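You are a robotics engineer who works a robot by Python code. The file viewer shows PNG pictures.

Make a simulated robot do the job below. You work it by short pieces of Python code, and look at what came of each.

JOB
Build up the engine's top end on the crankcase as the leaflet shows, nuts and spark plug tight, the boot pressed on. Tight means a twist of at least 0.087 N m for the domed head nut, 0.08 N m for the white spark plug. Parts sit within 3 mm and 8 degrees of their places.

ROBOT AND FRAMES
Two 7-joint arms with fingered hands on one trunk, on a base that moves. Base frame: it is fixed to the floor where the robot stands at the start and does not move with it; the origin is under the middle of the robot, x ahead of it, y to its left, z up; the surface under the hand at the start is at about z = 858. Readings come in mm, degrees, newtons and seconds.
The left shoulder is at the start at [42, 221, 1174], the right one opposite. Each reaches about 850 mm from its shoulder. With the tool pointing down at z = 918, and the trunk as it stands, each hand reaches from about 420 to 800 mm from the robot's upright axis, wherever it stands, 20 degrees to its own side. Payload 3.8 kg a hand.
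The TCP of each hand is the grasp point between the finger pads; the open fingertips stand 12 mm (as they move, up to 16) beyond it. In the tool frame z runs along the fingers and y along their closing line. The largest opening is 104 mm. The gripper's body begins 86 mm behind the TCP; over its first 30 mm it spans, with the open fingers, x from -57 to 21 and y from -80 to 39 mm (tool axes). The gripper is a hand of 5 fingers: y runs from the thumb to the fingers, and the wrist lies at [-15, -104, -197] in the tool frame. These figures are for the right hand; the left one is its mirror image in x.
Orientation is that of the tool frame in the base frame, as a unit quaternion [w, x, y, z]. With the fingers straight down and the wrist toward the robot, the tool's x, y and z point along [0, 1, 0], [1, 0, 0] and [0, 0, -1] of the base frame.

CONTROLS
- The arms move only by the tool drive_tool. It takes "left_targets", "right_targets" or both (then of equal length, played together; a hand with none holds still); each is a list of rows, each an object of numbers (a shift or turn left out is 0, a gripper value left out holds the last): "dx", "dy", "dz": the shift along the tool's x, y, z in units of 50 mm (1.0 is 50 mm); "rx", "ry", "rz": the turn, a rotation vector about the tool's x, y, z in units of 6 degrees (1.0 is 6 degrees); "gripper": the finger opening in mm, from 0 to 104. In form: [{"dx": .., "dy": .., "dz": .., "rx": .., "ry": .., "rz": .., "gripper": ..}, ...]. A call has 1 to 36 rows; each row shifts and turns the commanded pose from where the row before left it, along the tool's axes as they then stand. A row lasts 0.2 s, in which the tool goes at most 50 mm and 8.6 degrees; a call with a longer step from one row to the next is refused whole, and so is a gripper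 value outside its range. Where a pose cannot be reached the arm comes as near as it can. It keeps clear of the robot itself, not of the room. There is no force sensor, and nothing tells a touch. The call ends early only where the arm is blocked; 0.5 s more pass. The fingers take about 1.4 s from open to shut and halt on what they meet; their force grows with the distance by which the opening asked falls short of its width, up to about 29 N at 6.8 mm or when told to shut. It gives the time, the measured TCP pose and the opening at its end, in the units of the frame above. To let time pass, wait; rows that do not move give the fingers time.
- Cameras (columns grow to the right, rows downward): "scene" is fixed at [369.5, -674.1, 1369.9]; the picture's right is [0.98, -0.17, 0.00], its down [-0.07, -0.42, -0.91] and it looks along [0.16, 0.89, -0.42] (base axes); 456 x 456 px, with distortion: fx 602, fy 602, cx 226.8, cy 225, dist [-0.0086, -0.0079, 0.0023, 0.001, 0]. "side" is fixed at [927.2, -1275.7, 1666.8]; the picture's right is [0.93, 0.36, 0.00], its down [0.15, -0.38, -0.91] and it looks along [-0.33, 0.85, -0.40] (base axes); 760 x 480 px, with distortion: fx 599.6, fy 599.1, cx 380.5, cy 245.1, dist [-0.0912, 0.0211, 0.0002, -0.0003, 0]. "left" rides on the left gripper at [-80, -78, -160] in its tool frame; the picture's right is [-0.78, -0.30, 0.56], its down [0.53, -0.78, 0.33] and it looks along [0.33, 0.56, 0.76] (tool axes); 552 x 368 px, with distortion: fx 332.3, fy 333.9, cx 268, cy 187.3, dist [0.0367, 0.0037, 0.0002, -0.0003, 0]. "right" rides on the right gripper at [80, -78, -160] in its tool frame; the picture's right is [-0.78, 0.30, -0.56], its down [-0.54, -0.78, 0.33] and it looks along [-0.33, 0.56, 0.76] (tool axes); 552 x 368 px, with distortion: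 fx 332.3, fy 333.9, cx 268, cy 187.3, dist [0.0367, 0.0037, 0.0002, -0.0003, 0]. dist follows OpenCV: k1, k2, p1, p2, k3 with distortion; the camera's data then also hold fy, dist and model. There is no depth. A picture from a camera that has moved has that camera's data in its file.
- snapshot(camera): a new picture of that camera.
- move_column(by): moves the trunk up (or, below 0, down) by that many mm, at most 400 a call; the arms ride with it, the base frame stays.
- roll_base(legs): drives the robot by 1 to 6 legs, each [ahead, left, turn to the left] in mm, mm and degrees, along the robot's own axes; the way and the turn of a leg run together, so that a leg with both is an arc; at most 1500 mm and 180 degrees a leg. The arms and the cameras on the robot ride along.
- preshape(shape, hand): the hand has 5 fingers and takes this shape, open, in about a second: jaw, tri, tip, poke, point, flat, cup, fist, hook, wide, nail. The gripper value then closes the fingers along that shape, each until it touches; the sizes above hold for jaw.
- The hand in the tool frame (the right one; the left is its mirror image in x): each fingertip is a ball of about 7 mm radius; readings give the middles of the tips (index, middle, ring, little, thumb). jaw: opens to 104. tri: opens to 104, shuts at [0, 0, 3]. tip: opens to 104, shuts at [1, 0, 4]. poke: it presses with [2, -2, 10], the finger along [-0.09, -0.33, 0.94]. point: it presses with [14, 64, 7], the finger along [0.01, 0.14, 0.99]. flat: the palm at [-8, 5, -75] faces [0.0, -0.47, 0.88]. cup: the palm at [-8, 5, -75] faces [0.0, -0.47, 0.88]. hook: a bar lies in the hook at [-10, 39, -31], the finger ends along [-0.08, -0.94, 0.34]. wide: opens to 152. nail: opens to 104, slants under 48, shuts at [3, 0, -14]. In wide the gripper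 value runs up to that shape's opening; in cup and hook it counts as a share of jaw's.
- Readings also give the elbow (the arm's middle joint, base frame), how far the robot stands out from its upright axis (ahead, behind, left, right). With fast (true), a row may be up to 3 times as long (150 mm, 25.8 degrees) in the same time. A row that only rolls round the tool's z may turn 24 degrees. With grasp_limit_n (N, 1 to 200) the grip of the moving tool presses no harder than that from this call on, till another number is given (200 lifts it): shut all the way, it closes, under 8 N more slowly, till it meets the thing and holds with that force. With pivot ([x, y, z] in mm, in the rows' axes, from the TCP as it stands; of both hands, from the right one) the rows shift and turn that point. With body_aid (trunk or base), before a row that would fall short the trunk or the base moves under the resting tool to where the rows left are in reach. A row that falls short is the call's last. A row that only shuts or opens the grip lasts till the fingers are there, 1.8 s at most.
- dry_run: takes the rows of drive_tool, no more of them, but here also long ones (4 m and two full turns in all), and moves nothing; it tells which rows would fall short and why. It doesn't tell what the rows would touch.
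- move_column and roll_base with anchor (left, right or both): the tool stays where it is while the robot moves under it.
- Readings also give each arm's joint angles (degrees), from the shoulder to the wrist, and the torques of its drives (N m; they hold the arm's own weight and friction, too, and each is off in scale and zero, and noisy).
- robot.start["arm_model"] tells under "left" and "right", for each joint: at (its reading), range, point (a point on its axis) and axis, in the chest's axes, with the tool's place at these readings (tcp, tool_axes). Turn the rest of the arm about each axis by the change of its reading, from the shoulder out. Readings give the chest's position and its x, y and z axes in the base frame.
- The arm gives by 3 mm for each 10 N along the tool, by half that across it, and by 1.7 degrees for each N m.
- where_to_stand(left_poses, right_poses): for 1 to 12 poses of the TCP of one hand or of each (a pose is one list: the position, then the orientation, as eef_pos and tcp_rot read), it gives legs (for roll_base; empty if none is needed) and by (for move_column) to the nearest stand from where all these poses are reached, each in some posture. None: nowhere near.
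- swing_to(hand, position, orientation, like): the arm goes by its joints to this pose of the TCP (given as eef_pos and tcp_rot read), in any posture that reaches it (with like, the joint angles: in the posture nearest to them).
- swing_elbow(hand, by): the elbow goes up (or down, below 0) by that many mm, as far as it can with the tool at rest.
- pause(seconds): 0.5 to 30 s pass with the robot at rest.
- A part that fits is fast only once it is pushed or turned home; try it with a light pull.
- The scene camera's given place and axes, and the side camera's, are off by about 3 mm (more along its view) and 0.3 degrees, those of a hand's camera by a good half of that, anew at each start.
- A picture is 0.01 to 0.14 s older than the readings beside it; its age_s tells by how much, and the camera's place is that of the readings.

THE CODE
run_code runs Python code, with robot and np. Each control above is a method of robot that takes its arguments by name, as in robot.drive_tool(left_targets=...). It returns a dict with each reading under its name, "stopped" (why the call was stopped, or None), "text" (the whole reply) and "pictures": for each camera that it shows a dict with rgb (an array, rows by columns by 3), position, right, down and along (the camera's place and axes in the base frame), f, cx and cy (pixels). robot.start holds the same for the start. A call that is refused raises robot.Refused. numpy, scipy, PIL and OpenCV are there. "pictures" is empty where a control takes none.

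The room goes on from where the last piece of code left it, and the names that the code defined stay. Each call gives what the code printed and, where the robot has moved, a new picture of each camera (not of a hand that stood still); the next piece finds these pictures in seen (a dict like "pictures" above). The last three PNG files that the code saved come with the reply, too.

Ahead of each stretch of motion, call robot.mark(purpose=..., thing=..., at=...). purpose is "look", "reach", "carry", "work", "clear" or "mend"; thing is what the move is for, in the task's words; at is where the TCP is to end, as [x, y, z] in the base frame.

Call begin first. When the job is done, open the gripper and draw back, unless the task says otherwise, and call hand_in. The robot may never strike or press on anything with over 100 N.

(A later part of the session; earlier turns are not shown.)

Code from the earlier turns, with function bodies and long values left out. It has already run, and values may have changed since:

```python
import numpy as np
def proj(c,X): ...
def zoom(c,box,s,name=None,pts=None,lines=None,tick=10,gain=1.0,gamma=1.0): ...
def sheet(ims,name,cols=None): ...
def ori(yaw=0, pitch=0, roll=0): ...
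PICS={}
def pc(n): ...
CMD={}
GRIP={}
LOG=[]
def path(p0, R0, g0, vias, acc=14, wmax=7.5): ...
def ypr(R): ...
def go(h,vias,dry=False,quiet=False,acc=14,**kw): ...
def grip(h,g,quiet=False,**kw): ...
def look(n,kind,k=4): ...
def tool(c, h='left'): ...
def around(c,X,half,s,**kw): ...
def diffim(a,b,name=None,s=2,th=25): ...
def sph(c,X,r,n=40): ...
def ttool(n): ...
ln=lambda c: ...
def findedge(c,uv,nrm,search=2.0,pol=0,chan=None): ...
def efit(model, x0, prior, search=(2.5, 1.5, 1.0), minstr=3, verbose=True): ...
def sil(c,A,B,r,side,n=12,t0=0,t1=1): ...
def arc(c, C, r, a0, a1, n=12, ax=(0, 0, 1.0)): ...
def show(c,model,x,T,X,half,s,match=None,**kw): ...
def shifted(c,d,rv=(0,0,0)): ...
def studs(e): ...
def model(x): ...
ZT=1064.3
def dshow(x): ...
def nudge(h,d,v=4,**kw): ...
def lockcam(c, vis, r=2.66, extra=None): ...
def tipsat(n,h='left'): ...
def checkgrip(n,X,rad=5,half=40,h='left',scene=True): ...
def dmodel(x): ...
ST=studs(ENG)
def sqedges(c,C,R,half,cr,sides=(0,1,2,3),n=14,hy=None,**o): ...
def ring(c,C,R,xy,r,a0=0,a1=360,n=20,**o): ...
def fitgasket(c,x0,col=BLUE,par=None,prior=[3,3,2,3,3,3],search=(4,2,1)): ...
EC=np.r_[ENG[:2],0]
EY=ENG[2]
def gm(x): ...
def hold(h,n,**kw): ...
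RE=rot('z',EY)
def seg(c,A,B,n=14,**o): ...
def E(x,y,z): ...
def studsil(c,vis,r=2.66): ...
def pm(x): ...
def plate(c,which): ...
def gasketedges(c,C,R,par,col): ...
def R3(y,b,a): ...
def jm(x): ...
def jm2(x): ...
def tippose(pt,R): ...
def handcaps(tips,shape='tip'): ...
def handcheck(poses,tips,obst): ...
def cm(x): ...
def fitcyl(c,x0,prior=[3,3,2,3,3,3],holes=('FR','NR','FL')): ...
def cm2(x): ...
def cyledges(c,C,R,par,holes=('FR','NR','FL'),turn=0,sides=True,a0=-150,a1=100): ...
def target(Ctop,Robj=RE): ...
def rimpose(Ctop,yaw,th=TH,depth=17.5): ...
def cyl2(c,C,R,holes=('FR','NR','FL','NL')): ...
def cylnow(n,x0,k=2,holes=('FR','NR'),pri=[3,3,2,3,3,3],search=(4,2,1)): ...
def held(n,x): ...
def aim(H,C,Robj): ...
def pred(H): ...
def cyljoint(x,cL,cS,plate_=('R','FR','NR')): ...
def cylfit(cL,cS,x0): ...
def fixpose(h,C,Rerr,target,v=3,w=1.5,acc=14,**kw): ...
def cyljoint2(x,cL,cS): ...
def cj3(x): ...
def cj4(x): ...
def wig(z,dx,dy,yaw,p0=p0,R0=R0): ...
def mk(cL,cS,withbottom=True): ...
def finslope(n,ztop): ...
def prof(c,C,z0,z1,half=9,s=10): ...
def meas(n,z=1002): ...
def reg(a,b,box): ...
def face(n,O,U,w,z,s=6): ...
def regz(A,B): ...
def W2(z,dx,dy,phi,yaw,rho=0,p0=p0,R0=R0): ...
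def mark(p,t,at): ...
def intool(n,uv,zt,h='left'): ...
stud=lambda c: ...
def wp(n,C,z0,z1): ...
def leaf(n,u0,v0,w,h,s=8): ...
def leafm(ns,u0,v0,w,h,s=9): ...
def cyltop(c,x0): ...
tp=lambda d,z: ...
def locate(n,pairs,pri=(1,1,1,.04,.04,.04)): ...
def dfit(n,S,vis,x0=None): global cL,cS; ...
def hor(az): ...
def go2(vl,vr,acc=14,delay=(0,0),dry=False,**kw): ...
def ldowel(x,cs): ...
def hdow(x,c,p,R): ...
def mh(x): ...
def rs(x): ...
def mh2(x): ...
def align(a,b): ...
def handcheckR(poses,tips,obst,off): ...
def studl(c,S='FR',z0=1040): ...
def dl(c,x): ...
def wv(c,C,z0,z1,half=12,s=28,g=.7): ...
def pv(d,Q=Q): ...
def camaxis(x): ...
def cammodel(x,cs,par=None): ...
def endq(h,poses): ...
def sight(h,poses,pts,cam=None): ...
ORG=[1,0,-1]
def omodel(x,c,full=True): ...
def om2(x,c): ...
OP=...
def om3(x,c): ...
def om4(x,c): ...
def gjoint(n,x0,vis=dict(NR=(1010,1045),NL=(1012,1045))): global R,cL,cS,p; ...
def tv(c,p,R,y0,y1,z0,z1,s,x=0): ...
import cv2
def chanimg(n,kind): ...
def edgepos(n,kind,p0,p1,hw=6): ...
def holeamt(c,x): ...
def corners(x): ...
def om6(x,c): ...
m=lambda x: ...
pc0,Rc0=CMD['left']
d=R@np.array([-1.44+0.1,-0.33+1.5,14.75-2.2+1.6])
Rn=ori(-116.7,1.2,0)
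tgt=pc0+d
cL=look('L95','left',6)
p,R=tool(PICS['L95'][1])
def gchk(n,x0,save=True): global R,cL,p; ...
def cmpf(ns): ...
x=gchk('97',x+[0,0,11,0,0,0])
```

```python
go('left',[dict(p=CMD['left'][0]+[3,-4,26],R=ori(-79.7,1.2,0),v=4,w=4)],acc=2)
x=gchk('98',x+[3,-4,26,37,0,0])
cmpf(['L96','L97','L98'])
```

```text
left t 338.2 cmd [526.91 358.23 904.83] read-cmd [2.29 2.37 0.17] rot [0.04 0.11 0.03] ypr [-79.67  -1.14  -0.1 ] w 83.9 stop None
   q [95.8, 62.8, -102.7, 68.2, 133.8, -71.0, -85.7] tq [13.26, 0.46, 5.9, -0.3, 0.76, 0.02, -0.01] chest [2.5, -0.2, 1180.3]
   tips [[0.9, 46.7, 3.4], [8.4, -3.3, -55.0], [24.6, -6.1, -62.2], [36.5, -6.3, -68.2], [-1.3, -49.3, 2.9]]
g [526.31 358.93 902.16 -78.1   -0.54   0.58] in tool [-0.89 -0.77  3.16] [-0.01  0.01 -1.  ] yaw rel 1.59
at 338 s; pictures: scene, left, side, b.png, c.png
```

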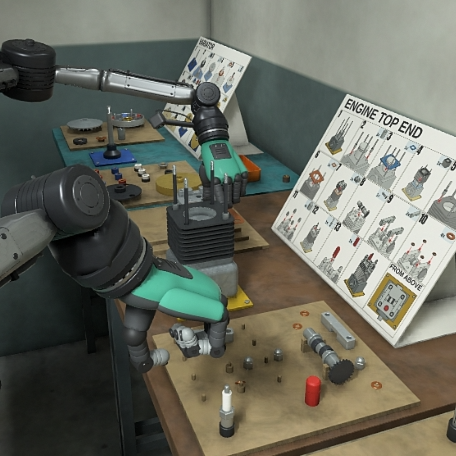

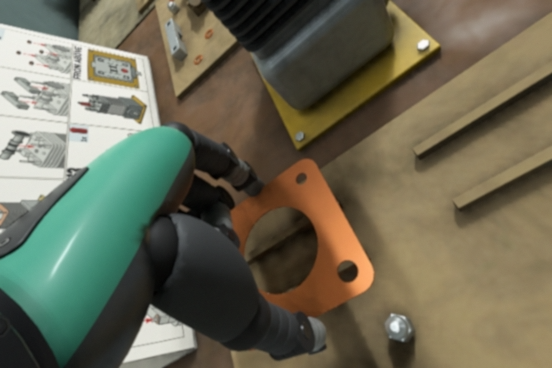

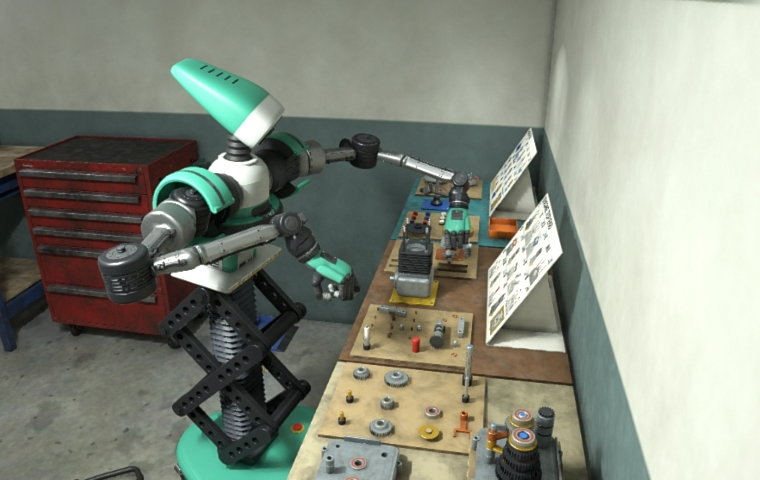

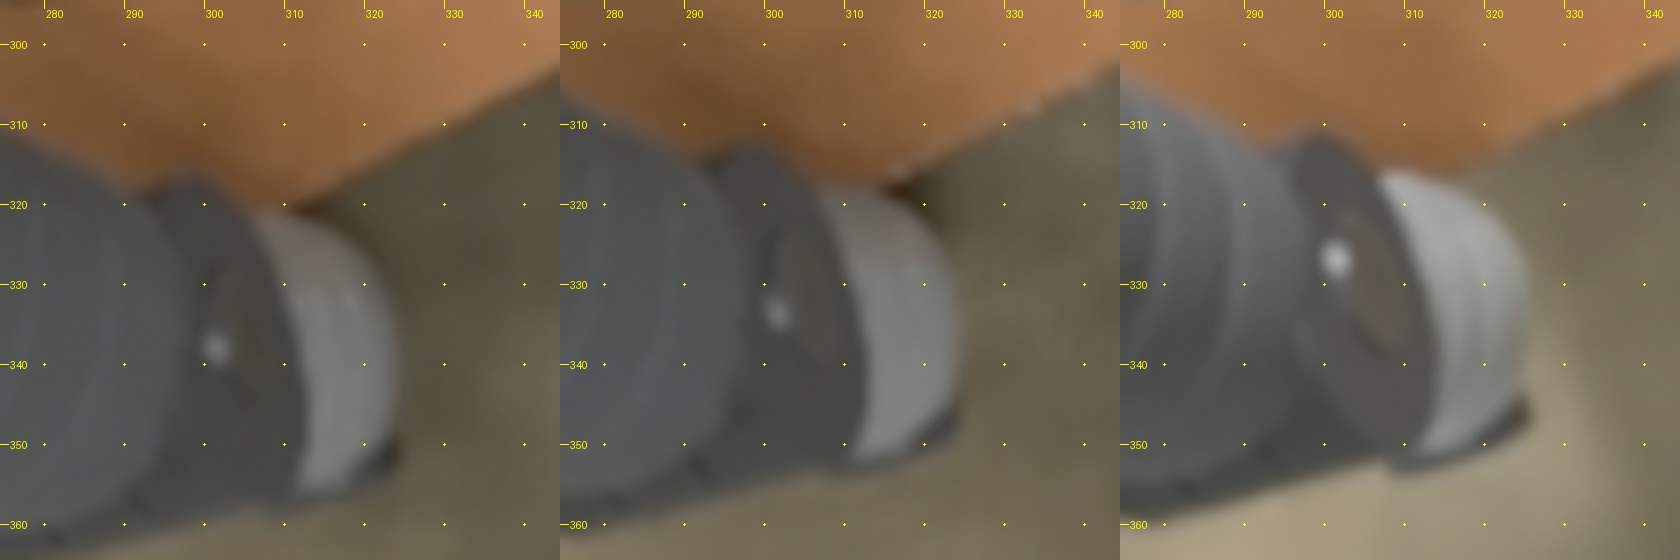

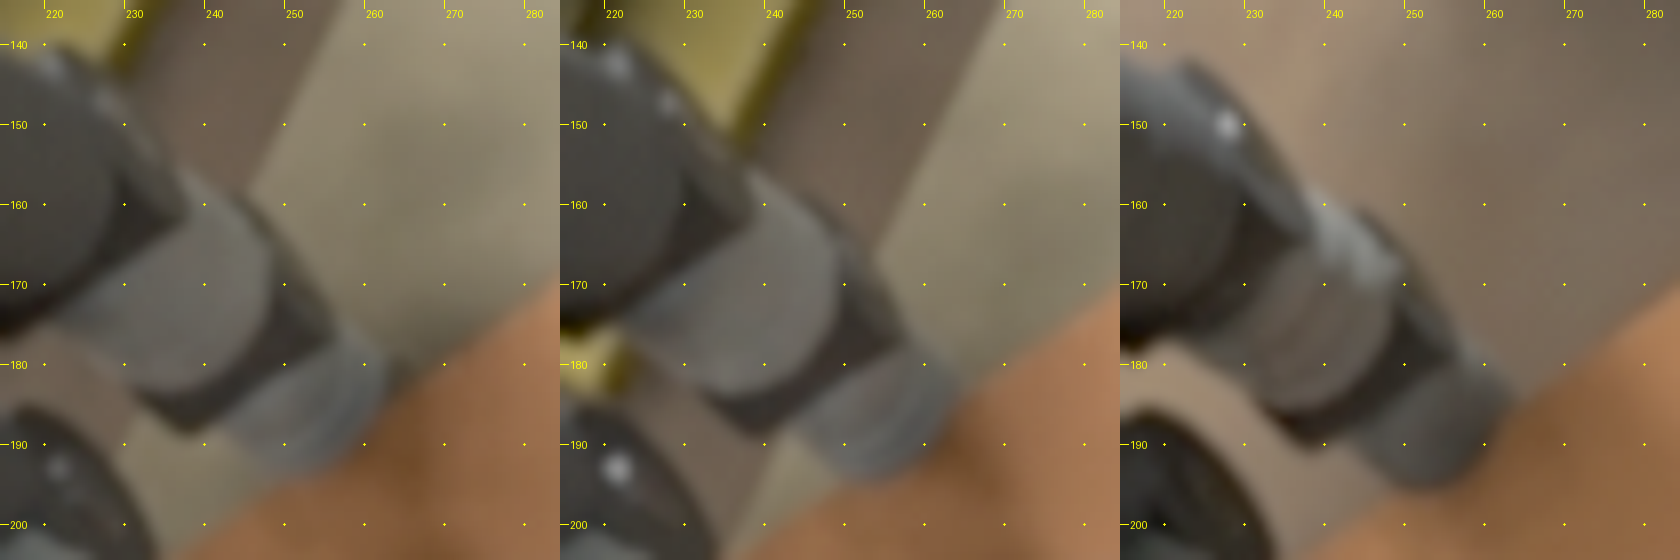

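```python
hold('left',5)
x=gchk('99',x)
cmpf(['L97','L98','L99'])
```

```text
left t 339.4 cmd [526.91 358.23 904.83] read-cmd [ 2.29  2.27 -0.13] rot [0.04 0.11 0.03] ypr [-79.67  -1.14  -0.1 ] w 84.9 stop None
   q [95.7, 62.7, -102.7, 68.2, 133.8, -71.0, -85.8] tq [13.55, 0.79, 5.91, -0.16, 0.78, 0.01, -0.01] chest [2.6, -0.2, 1180.3]
   tips [[-0.5, 47.0, 4.0], [8.4, -3.3, -55.0], [24.6, -6.1, -62.2], [36.5, -6.3, -68.2], [-1.3, -49.3, 2.9]]
g [526.37 359.02 901.88 -79.1   -0.42   0.82] in tool [-0.88 -0.89  3.21] [-0.01  0.01 -1.  ] yaw rel 0.66
at 339 s; pictures: scene, side, b.png, c.png
```

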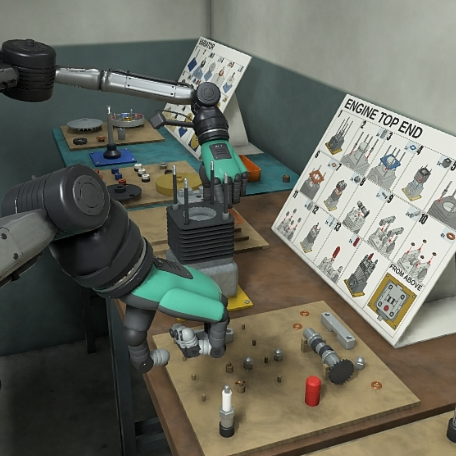

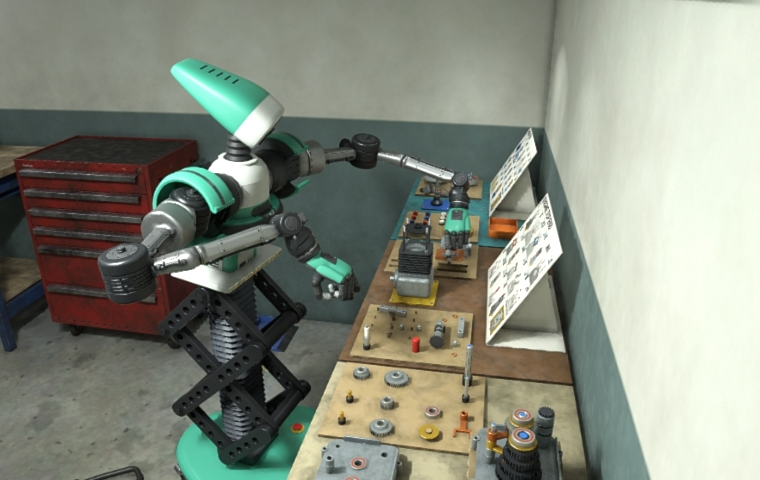

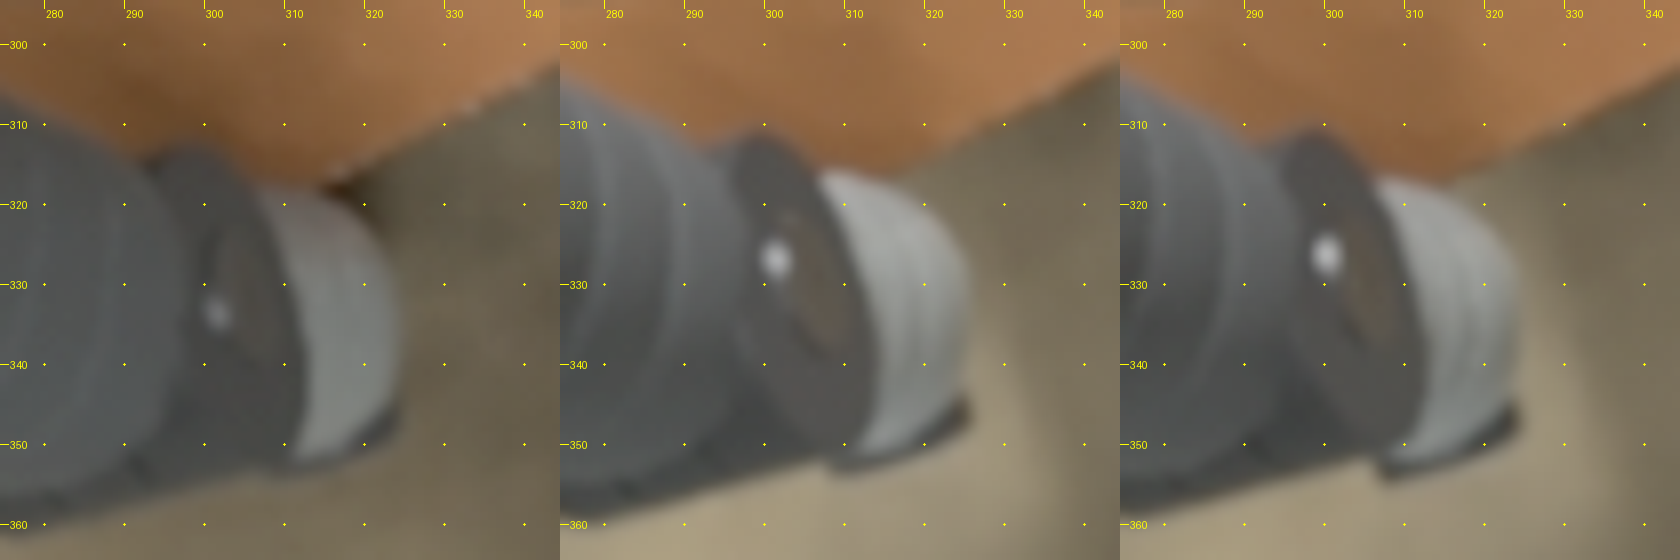

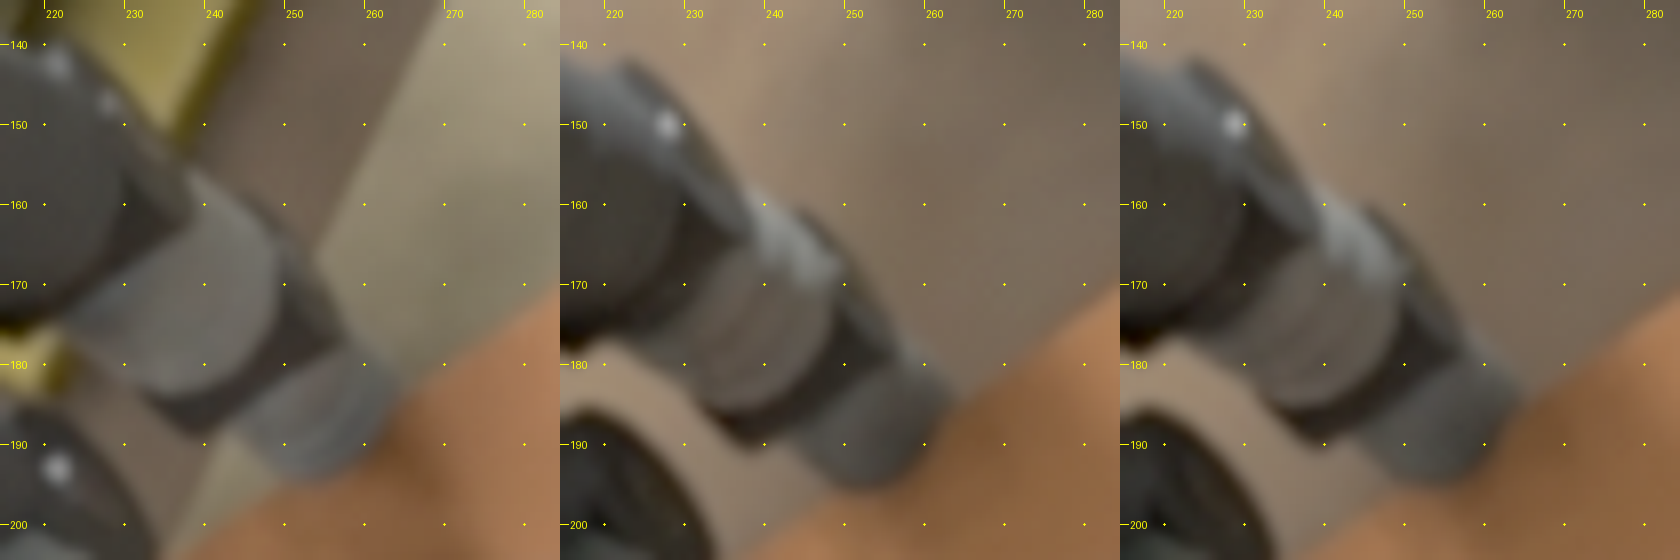

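```python
go('left',[dict(p=CMD['left'][0]+[-4,-10,70],v=12)],acc=2)
x=gchk('100',x+[-4,-10,70,0,0,0])
cmpf(['L97','L99','L100'])
```

```text
left t 342.1 cmd [522.91 348.23 974.83] read-cmd [-1.11  1.77  1.27] rot [0.15 0.12 0.03] ypr [-79.67  -1.03  -0.09] w 84.9 stop None
   q [102.0, 65.6, -98.8, 73.7, 130.4, -76.7, -77.4] tq [13.36, 0.23, 6.17, 0.11, 0.74, 0.06, 0.01] chest [2.6, -0.3, 1180.3]
   tips [[-0.5, 47.0, 4.0], [8.4, -3.3, -55.0], [24.6, -6.1, -62.2], [36.5, -6.3, -68.2], [-1.3, -49.3, 2.9]]
g [520.08 350.34 972.01 -79.03  -1.09   1.52] in tool [-0.67 -0.41  4.29] [-0.03  0.   -1.  ] yaw rel 0.65
at 342 s; pictures: scene, left, side, b.png, c.png
```

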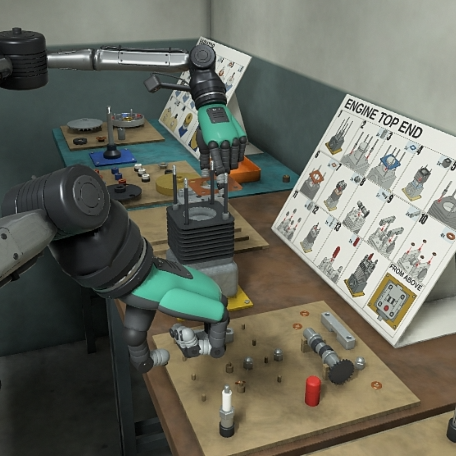

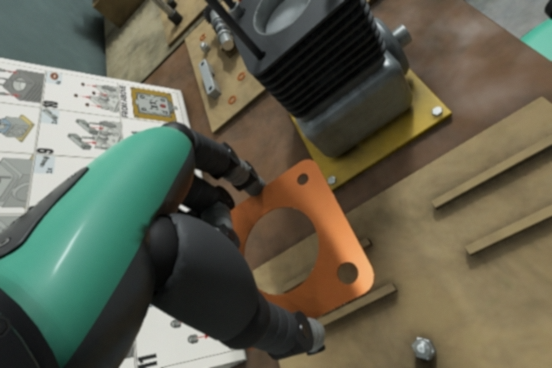

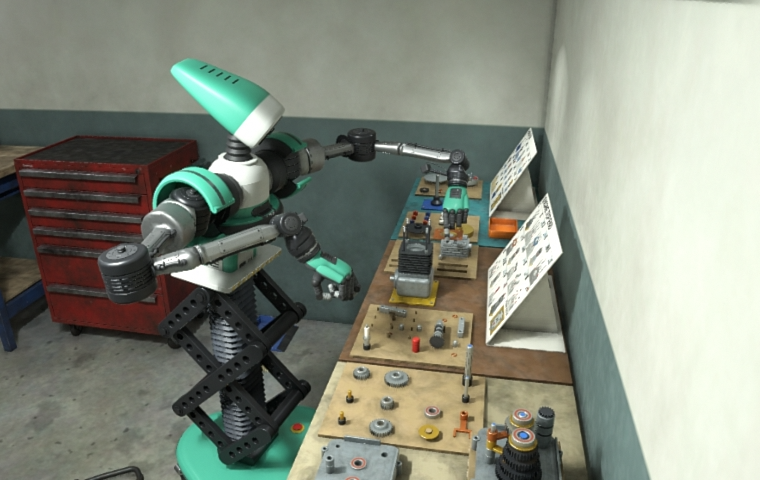

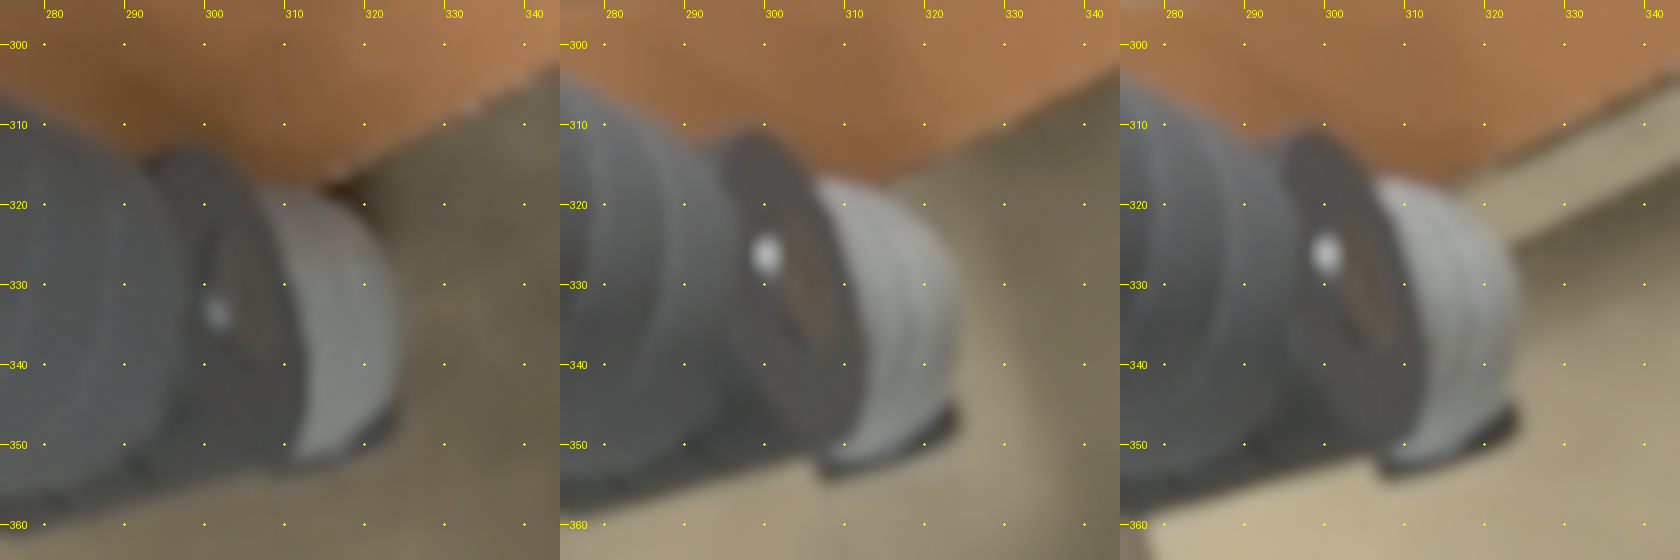

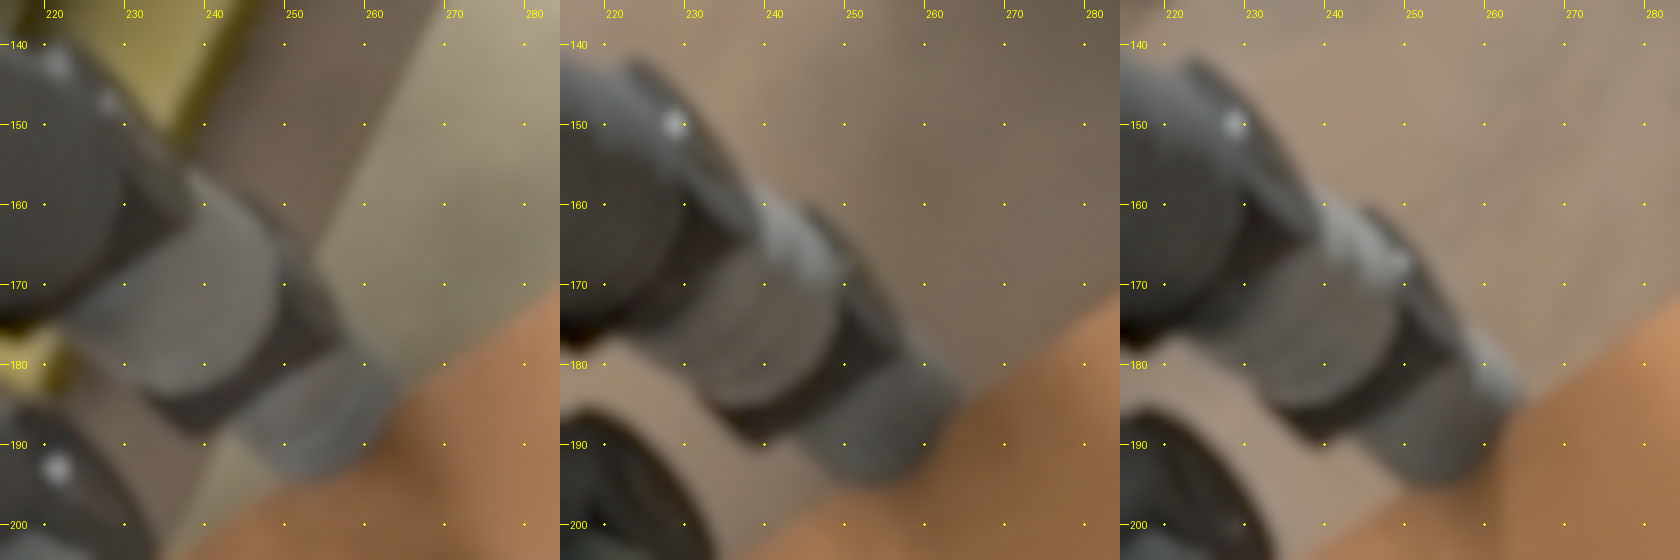

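```python
def holec(n,u,v,r):
    im=chanimg(n,'o'); th=np.linspace(0,2*np.pi,48,endpoint=False); s=np.linspace(r*.4,r*1.7,50)
    for it in range(3):
        P=np.array([u,v])+s[None,:,None]*np.c_[np.cos(th),np.sin(th)][:,None,:]
        V=cv2.remap(im,P[...,0].astype(np.float32),P[...,1].astype(np.float32),cv2.INTER_CUBIC)
        g=np.gradient(V,axis=1); g=np.maximum(g-.4*g.max(1,keepdims=True),0)+1e-9; rr=(g*s).sum(1)/g.sum(1)
        Q=np.array([u,v])+rr[:,None]*np.c_[np.cos(th),np.sin(th)]; (u,v),ax,an=cv2.fitEllipse(Q.astype(np.float32))
    return np.round([u,v,*ax],2)
for n in ['L90','L91','L95','L96','L97','L98','L99','L100']:
    print(n,holec(n,301,179,5.5),holec(n,346,274,10.5),[round(edgepos(n,'o',a,b),2) for a,b in [((272,180),(296,164)),((325,315),(360,297)),((322,176),(336,203)),((348,226),(364,256))]])
c=pc('L100'); p,R=tool(PICS['L100'][1])
for q in [(-31,31,3),(-31,-31,3)]:
    X=p+R@np.array(q,float); print(q,[np.round(np.array(proj(c,X+R[:,k]))-proj(c,X),2) for k in range(3)])
```

```text
L90 [301.15 179.58   5.04   6.65] [344.8  274.15  17.8   18.78] [np.float64(-0.12), np.float64(1.64), np.float64(-1.4), np.float64(-0.72)]
L91 [300.93 179.64   6.96   9.51] [344.88 274.71  15.86  17.36] [np.float64(0.04), np.float64(1.36), np.float64(-1.68), np.float64(-0.82)]
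L95 [298.83 179.71   6.18   8.87] [343.09 275.14  16.89  18.57] [np.float64(-1.92), np.float64(0.19), np.float64(0.37), np.float64(0.83)]
L96 [300.2  178.36   6.21   8.56] [344.76 273.28  16.75  18.41] [np.float64(-1.81), np.float64(-0.54), np.float64(-1.55), np.float64(-1.28)]
L97 [301.95 177.96   7.05   9.21] [345.86 272.58  17.69  19.61] [np.float64(-1.18), np.float64(-1.69), np.float64(-2.75), np.float64(-3.22)]
L98 [301.17 178.85   7.63   9.25] [346.77 270.59  16.88  18.49] [np.float64(-1.35), np.float64(-2.2), np.float64(-2.7), np.float64(-3.88)]
L99 [302.41 179.15   7.39   9.6 ] [346.71 272.38  16.33  18.61] [np.float64(-0.61), np.float64(-0.88), np.float64(-3.14), np.float64(-3.31)]
L100 [302.23 178.85   6.39   8.76] [346.55 273.35  17.73  19.6 ] [np.float64(-0.09), np.float64(-0.28), np.float64(-3.37), np.float64(-3.77)]
(-31, 31, 3) [array([-1.33,  0.91]), array([-0.58, -1.26]), array([0.79, 0.58])]
(-31, -31, 3) [array([-1.7 ,  0.91]), array([-0.86, -1.85]), array([0.77, 0.28])]
at 342 s; pictures: none, as the robot has not moved
```

```python
c93=pc('L93'); p93,R93=tool(PICS['L93'][1])
vis=dict(NR=(1010,1045),NL=(1012,1045),FR=(1012,1045))
try:
    m=lambda z:studsil(shifted(c93,z[0:3],z[3:6]),vis,2.8)
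    z,T=efit(m,[0,0,0,0,0,0],[1.2,1.2,1.2,.04,.04,.04],search=(3,2,1)); print('true tcp',p93+z[:3],'minus cmd',p93+z[:3]-LOG[109][1][0],ypr(R93))
except Exception as e: print(e)
Rg=ori(-79.9,0.6,0)
inh=np.array([-.75,-.5,4.2])
off=p93+z[:3]-LOG[109][1][0]
tg=np.array([*(np.array(EC)[:2]+[-.3,-.2]),ZT-6])-Rg@inh-off; print(tg)
vias=[dict(p=np.array([512,322,1062.]),v=48),dict(p=np.array([492,255,1086.]),v=48,R=Rg),dict(p=tg+[0.3,1.5,15],v=48,b=6),dict(p=tg,v=8)]
ps=path(*CMD['left'],GRIP['left'],vias,acc=24)
print(len(ps)); print(np.array([q[0] for q in ps]).round(1))
```

```text
fit [-0.77  0.31  0.    0.01 -0.01  0.02] sd [0.22 0.22 1.2  0.04 0.04 0.04] rms 0.30
true tcp [ 473.2   178.56 1076.35] minus cmd [-0.68  1.01  1.64] [-79.29  -1.04  -0.07]
[ 475.47  178.81 1060.87]
9
[[ 520.7  342.8  992.8]
 [ 516.1  331.8 1029.4]
 [ 508.9  311.1 1063. ]
 [ 497.5  273.2 1079.1]
 [ 487.   231.9 1082.7]
 [ 479.2  196.2 1078. ]
 [ 476.   181.4 1074.3]
 [ 475.6  179.5 1068.1]
 [ 475.5  178.8 1060.9]]
at 342 s; pictures: none, as the robot has not moved
```

```python
vias=[dict(p=np.array([511,324,1074.]),v=49),dict(p=np.array([488,255,1096.]),v=49,R=Rg),dict(p=tg+[0.1,0.5,17],v=49,b=4),dict(p=tg,v=6.5)]
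ps=path(*CMD['left'],GRIP['left'],vias,acc=26)
print(len(ps)); print(np.array([q[0] for q in ps]).round(1))
go('left',vias,acc=26)
cS=look('S101','scene',6)
x=gchk('101',np.array([*EC[:2],ZT-6,-79.2,0,0]))
sheet([zoom(cL,(195,125,385,368),3.6,gamma=.7,tick=20),around(cS,np.array([*EC[:2],1060]),45,10,gamma=.8)],'a.png')
```

```text
10
[[ 520.6  343.5  994.4]
 [ 515.9  334.  1033.2]
 [ 509.1  317.6 1070.4]
 [ 496.8  281.4 1087.6]
 [ 485.8  240.  1091.5]
 [ 479.1  200.8 1083. ]
 [ 475.8  180.9 1077.8]
 [ 475.5  179.2 1072.7]
 [ 475.5  179.  1066.8]
 [ 475.5  178.8 1060.9]]
left t 344.5 cmd [ 475.47  178.81 1060.87] read-cmd [ 0.03  0.59 -0.37] rot [-0.    0.28  0.11] ypr [-79.79  -0.55  -0.28] w 85.0 stop None
   q [114.1, 62.1, -98.7, 100.4, 125.4, -67.9, -45.4] tq [12.16, -1.24, 6.3, -0.6, 0.55, 0.57, -0.04] chest [2.7, -0.2, 1180.0]
   tips [[-0.1, 46.2, 4.7], [8.4, -3.3, -55.0], [24.6, -6.1, -62.2], [36.5, -6.3, -68.2], [-0.9, -49.0, 3.5]]
g [ 474.14  179.93 1060.56  -79.01    7.04   -3.28] in tool [-0.6  -2.49  0.51] [ 0.06  0.13 -0.99] yaw rel 0.68
at 345 s; pictures: scene, left, side, a.png
```

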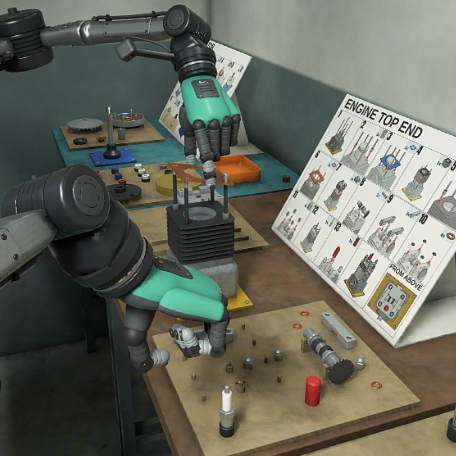

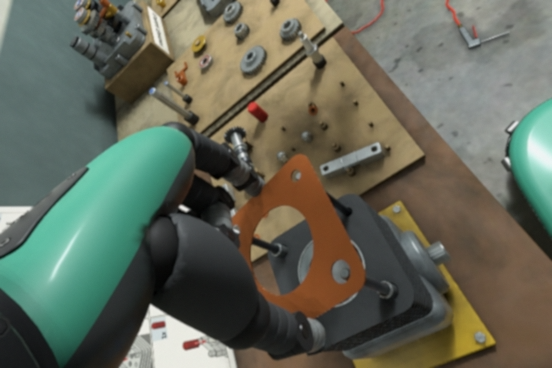

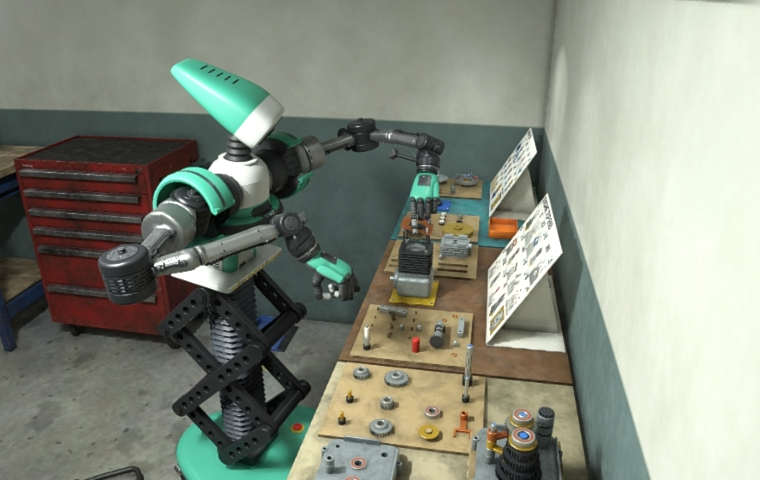

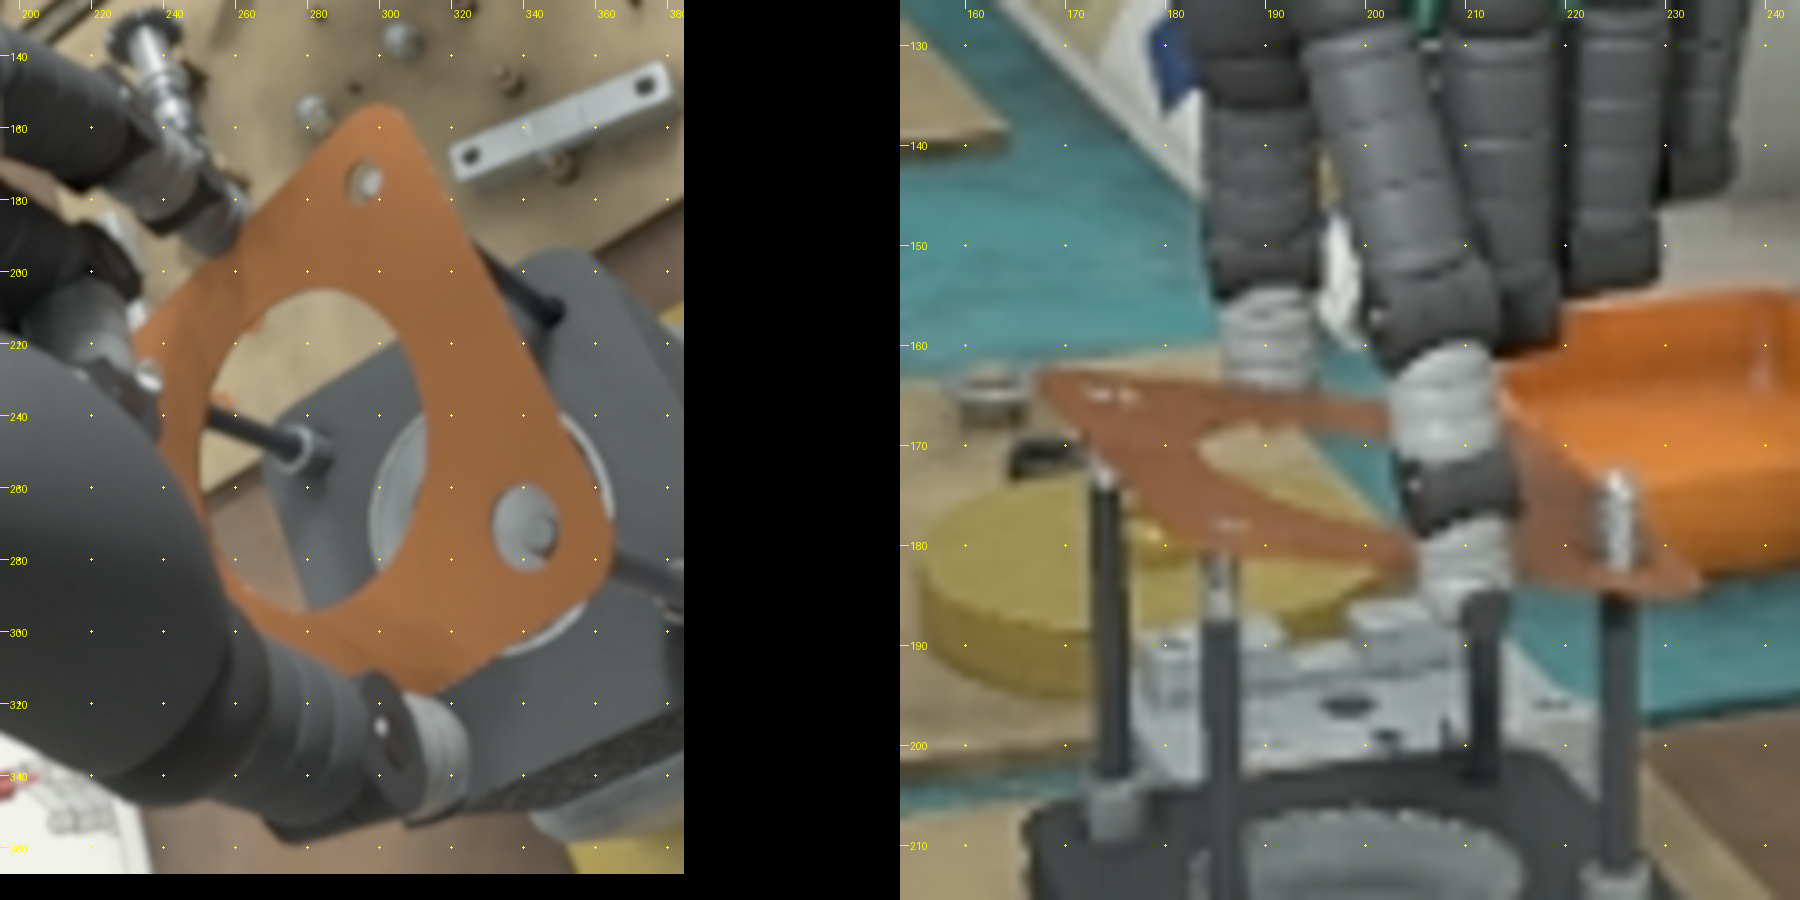

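```python
def gj(x0,vis=dict(NR=(1005,1030),FR=(1012,1035))):
    def m(x):
        b=shifted(cL,x[6:9],x[9:12]); return om6(x,b)+studsil(b,vis,2.8)
    x,T=efit(m,[*x0[:6],0,0,0,0,0,0],[3,3,3,2,4,4,.8,.8,.8,.04,.04,.04],search=(4,3,2,1))
    Rr=R3(*x[3:6]); print('off',RE.T@(x[:3]-E(0,0,ZT)),'in tool',R.T@(x[:3]-x[6:9]-p))
    for nm,(a,b) in dict(NR=(1,-1),NL=(-1,-1),FR=(1,1),FL=(-1,1)).items():
        H=x[:3]+Rr@[a*31.06,b*31.06,0]; print(nm,RE.T@(H-np.array([*ST[nm][:2],ZT])))
    return x,m,T
best=None
for r0 in (-12,12):
    try:
        xx,m,T=gj([474.2,180,1058,-79.2,0,r0]); 
        show(cL,m,xx,T,xx[:3],130,3.4,gamma=.8).save('a.png' if r0<0 else 'b.png')
    except Exception as e: print(e)
```

```text
fit [ 474.07  179.94 1057.56  -78.76    0.14  -13.43    0.22    1.52    0.03    0.01   -0.      0.  ] sd [0.22 0.25 0.83 0.1  0.21 0.18 0.23 0.26 0.77 0.04 0.04 0.04] rms 0.30
off [-0.28 -0.35 -6.74] in tool [-1.15 -1.09  3.55]
NR [ 0.83 -0.62  0.4 ]
NL [ 0.32 -0.62  0.55]
FR [ -0.87  -0.09 -14.03]
FL [ -1.38  -0.09 -13.88]
fit [ 472.19  185.78 1064.55  -77.45   -0.29   10.08    0.21    1.52   -0.2     0.01    0.      0.  ] sd [0.62 0.72 1.8  0.47 1.35 0.87 0.23 0.26 0.83 0.04 0.04 0.04] rms 0.16
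off [-1.03  5.73  0.25] in tool [-1.97 -7.08 -3.73]
NR [ 0.43  4.77 -5.03]
NL [-1.5   4.74 -5.34]
FR [-0.56  6.72  5.84]
FL [-2.49  6.69  5.53]
at 345 s; pictures: a.png, b.png
```

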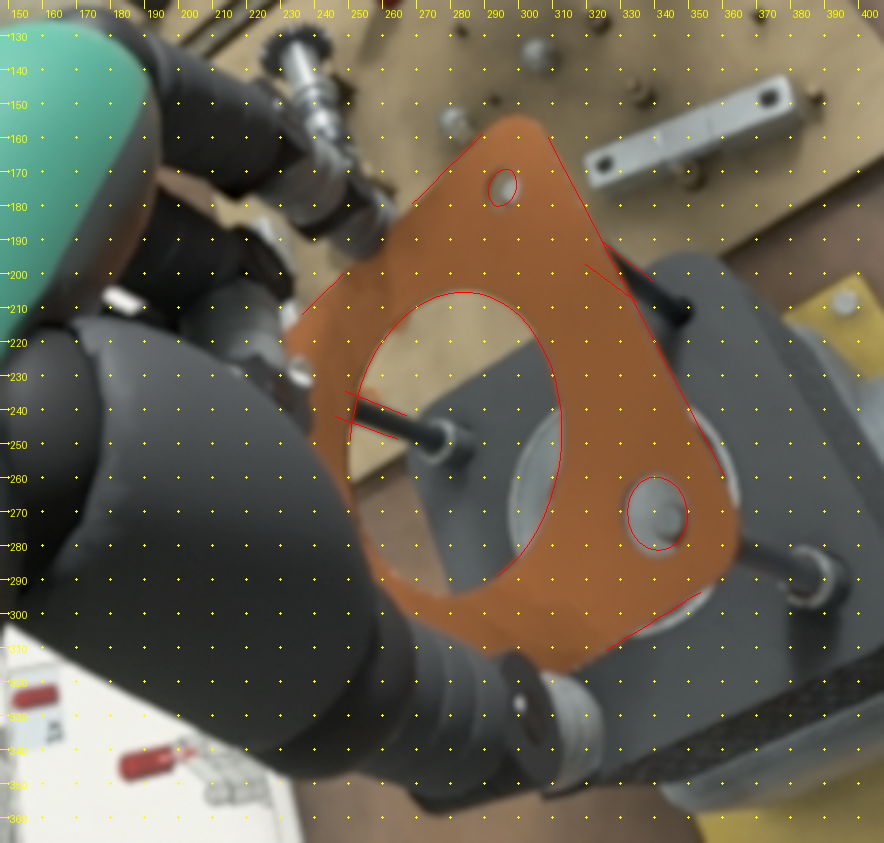

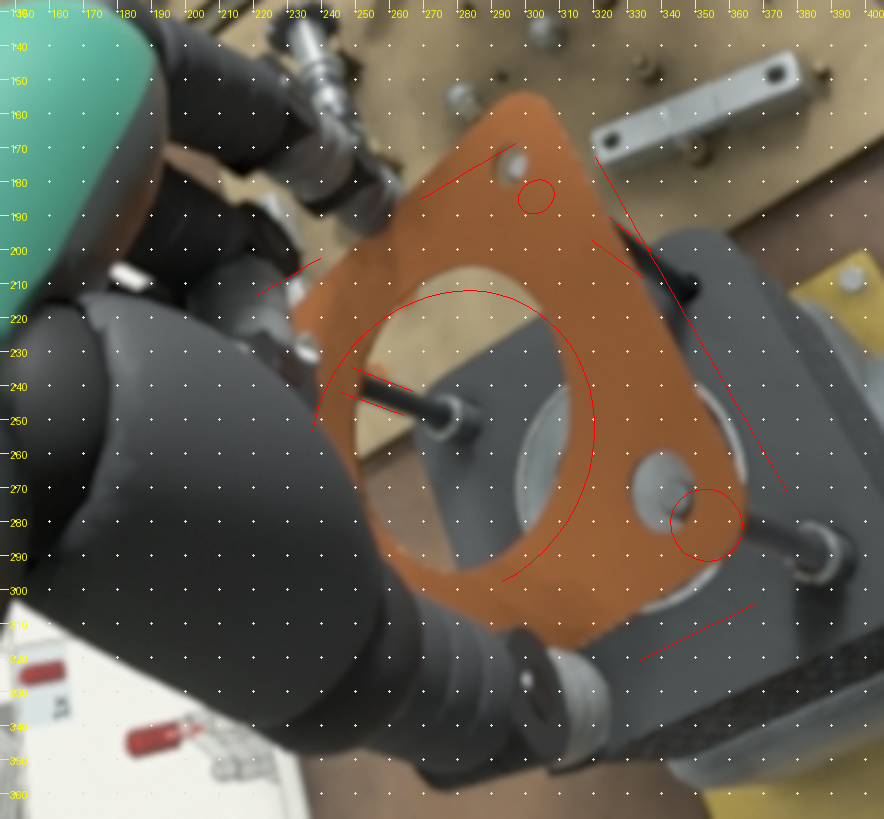

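```python
mark('work','orange head gasket',CMD['left'][0])
from scipy.spatial.transform import Rotation as Rot
ex,ey=RE[:,0],RE[:,1]
Q=Rot.from_rotvec(np.radians(-13.5)*ey).as_matrix(); print((Q@ex)[2])
Qz=Rot.from_rotvec([0,0,np.radians(-0.5)]).as_matrix()
p0,R0=CMD['left']
go('left',[dict(p=p0-1.3*ex+[0,0,3.6],R=Qz@Q@R0,v=1,w=3.5)],acc=4)
cS=look('S102','scene',6); cL=look('L102','left',6); p,R=tool(PICS['L102'][1])
xx,m,T=gj([473.5,180,1061,-79.2,0,-4])
sheet([show(cL,m,xx,T,xx[:3],130,3.4,gamma=.8),around(cS,np.array([*EC[:2],1060]),45,10,gamma=.8)],'a.png')
```

```text
0.23344536385590542
left t 345.8 cmd [ 474.19  178.56 1064.47] read-cmd [ 0.51  2.04 -0.77] rot [ 0.09  0.29 -0.04] ypr [-80.56  -0.29  13.23] w 79.9 stop None
   q [115.4, 68.3, -97.7, 111.7, 114.9, -60.0, -44.6] tq [10.59, -1.25, 6.21, -0.79, 0.38, 0.55, -0.05] chest [2.7, -0.4, 1179.9]
   tips [[0.3, 43.0, 4.3], [9.4, -3.9, -47.7], [24.3, -7.1, -56.2], [36.3, -9.1, -62.1], [0.2, -45.0, 4.4]]
fit [ 474.79  179.01 1054.28  -77.98   -3.72   -5.66   -1.08    1.      0.2     0.01    0.     -0.01] sd [0.8  0.68 1.49 0.51 1.09 0.4  0.28 0.27 0.84 0.04 0.04 0.04] rms 0.17
off [  0.26  -1.41 -10.02] in tool [-1.26 -0.02  9.64]
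NR [ 1.09 -1.8  -4.94]
NL [-0.26 -1.95 -8.97]
FR [  0.77  -0.86 -11.06]
FL [ -0.57  -1.01 -15.09]
at 346 s; pictures: scene, left, side, a.png
```

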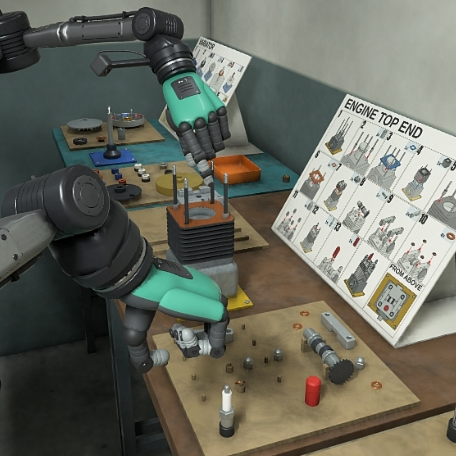

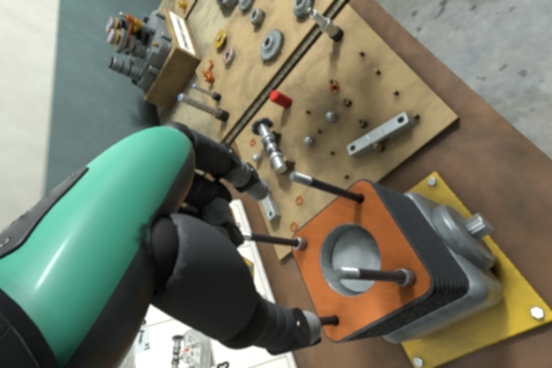

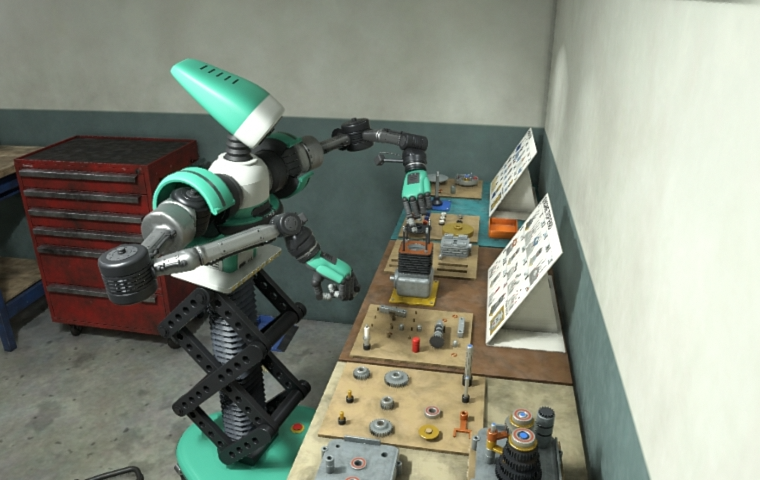

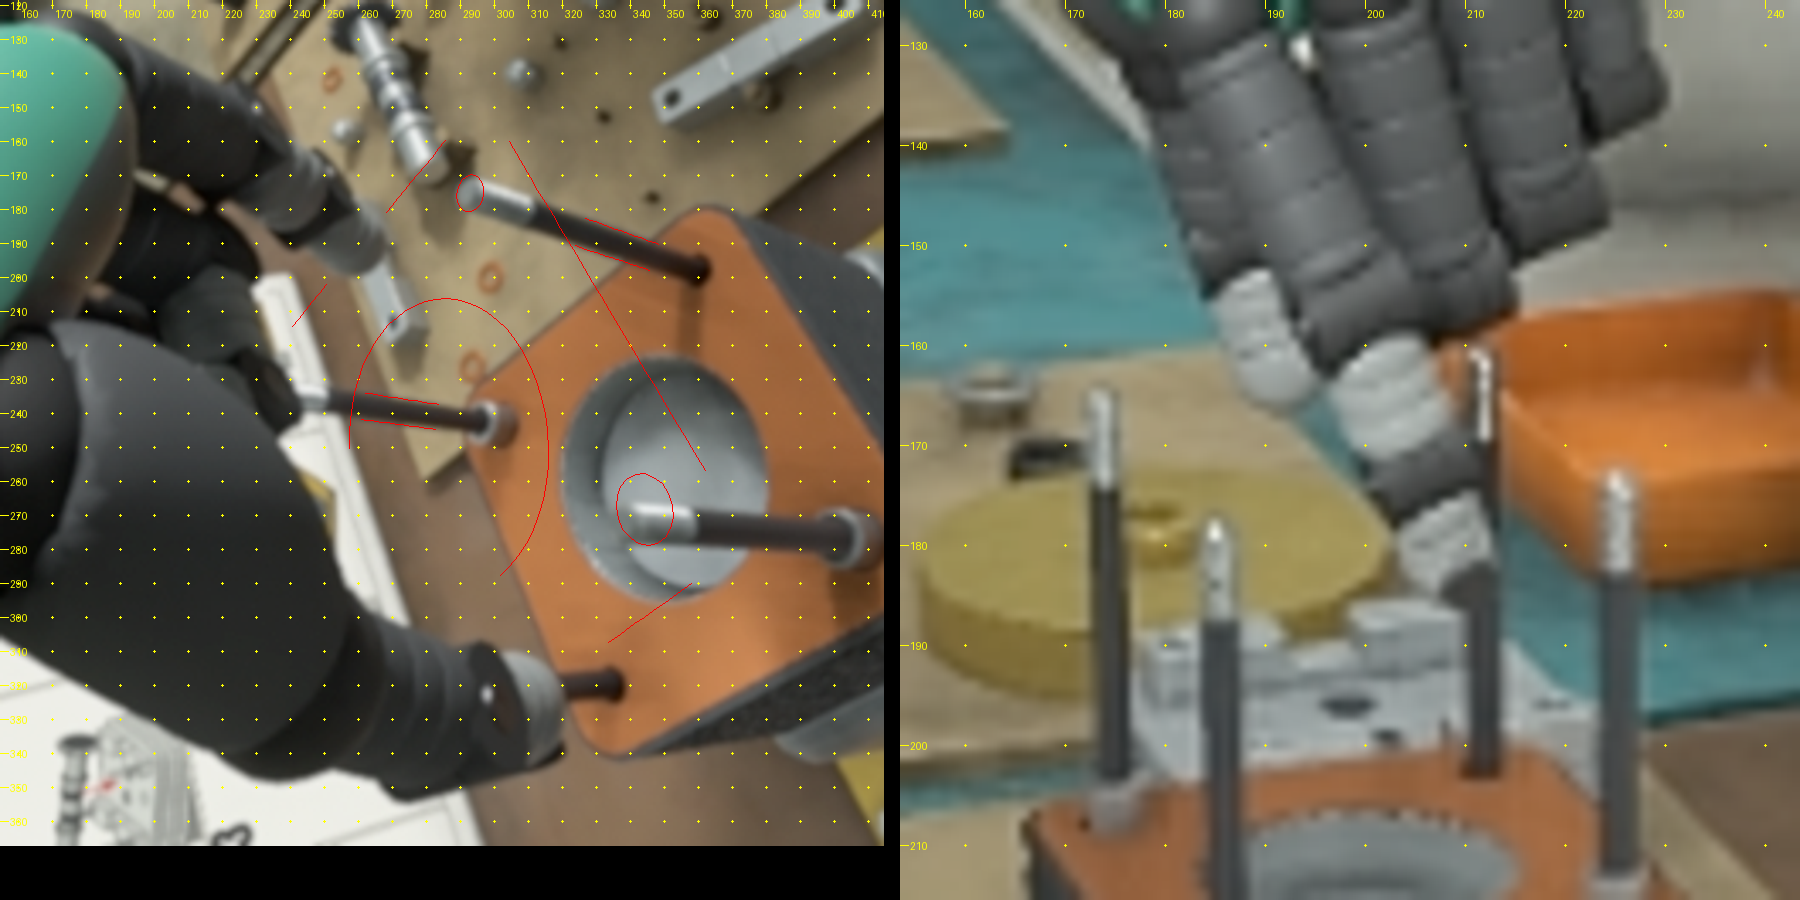

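```python
def m(x):
    b=shifted(cL,x[6:9],x[9:12]); C=x[:3]; Rr=R3(*x[3:6]); o=dict(chan=ORG)
    return sqedges(b,C,Rr,OP[6],10,(0,1,2,3),**o)+[ring(b,C,Rr,(0,0),OP[7],n=40,**o)]+studsil(b,dict(NR=(1005,1045),FR=(1008,1035),NL=(1008,1045)),2.8)+sqedges(cS,C,Rr,OP[6],10,(0,1,2,3),**o)+[ring(cS,C,Rr,(0,0),OP[7],n=40,**o)]
x,T=efit(m,[*EC[:2],993,EY,0,0,0,0,0,0,0,0],[2,2,4,1,4,4,.8,.8,.8,.04,.04,.04],search=(4,3,2,1))
print('off',RE.T@(x[:3]-E(0,0,0)))
sheet([show(cL,m,x,T,x[:3],90,5,gamma=.8),around(cS,x[:3],42,11,gamma=.8)],'a.png')
sheet([around(pc('S93'),x[:3],42,11,gamma=.7),around(cS,x[:3],42,11,gamma=.7)],'b.png')
```

```text
fit [473.55 180.66 991.92  10.8    0.09   0.29  -0.44   0.28   1.13   0.01  -0.01   0.05] sd [0.1  0.07 0.08 0.09 0.12 0.11 0.18 0.14 0.24 0.04 0.04 0.04] rms 0.27
off [ -0.65   0.46 991.92]
at 346 s; pictures: a.png, b.png
```

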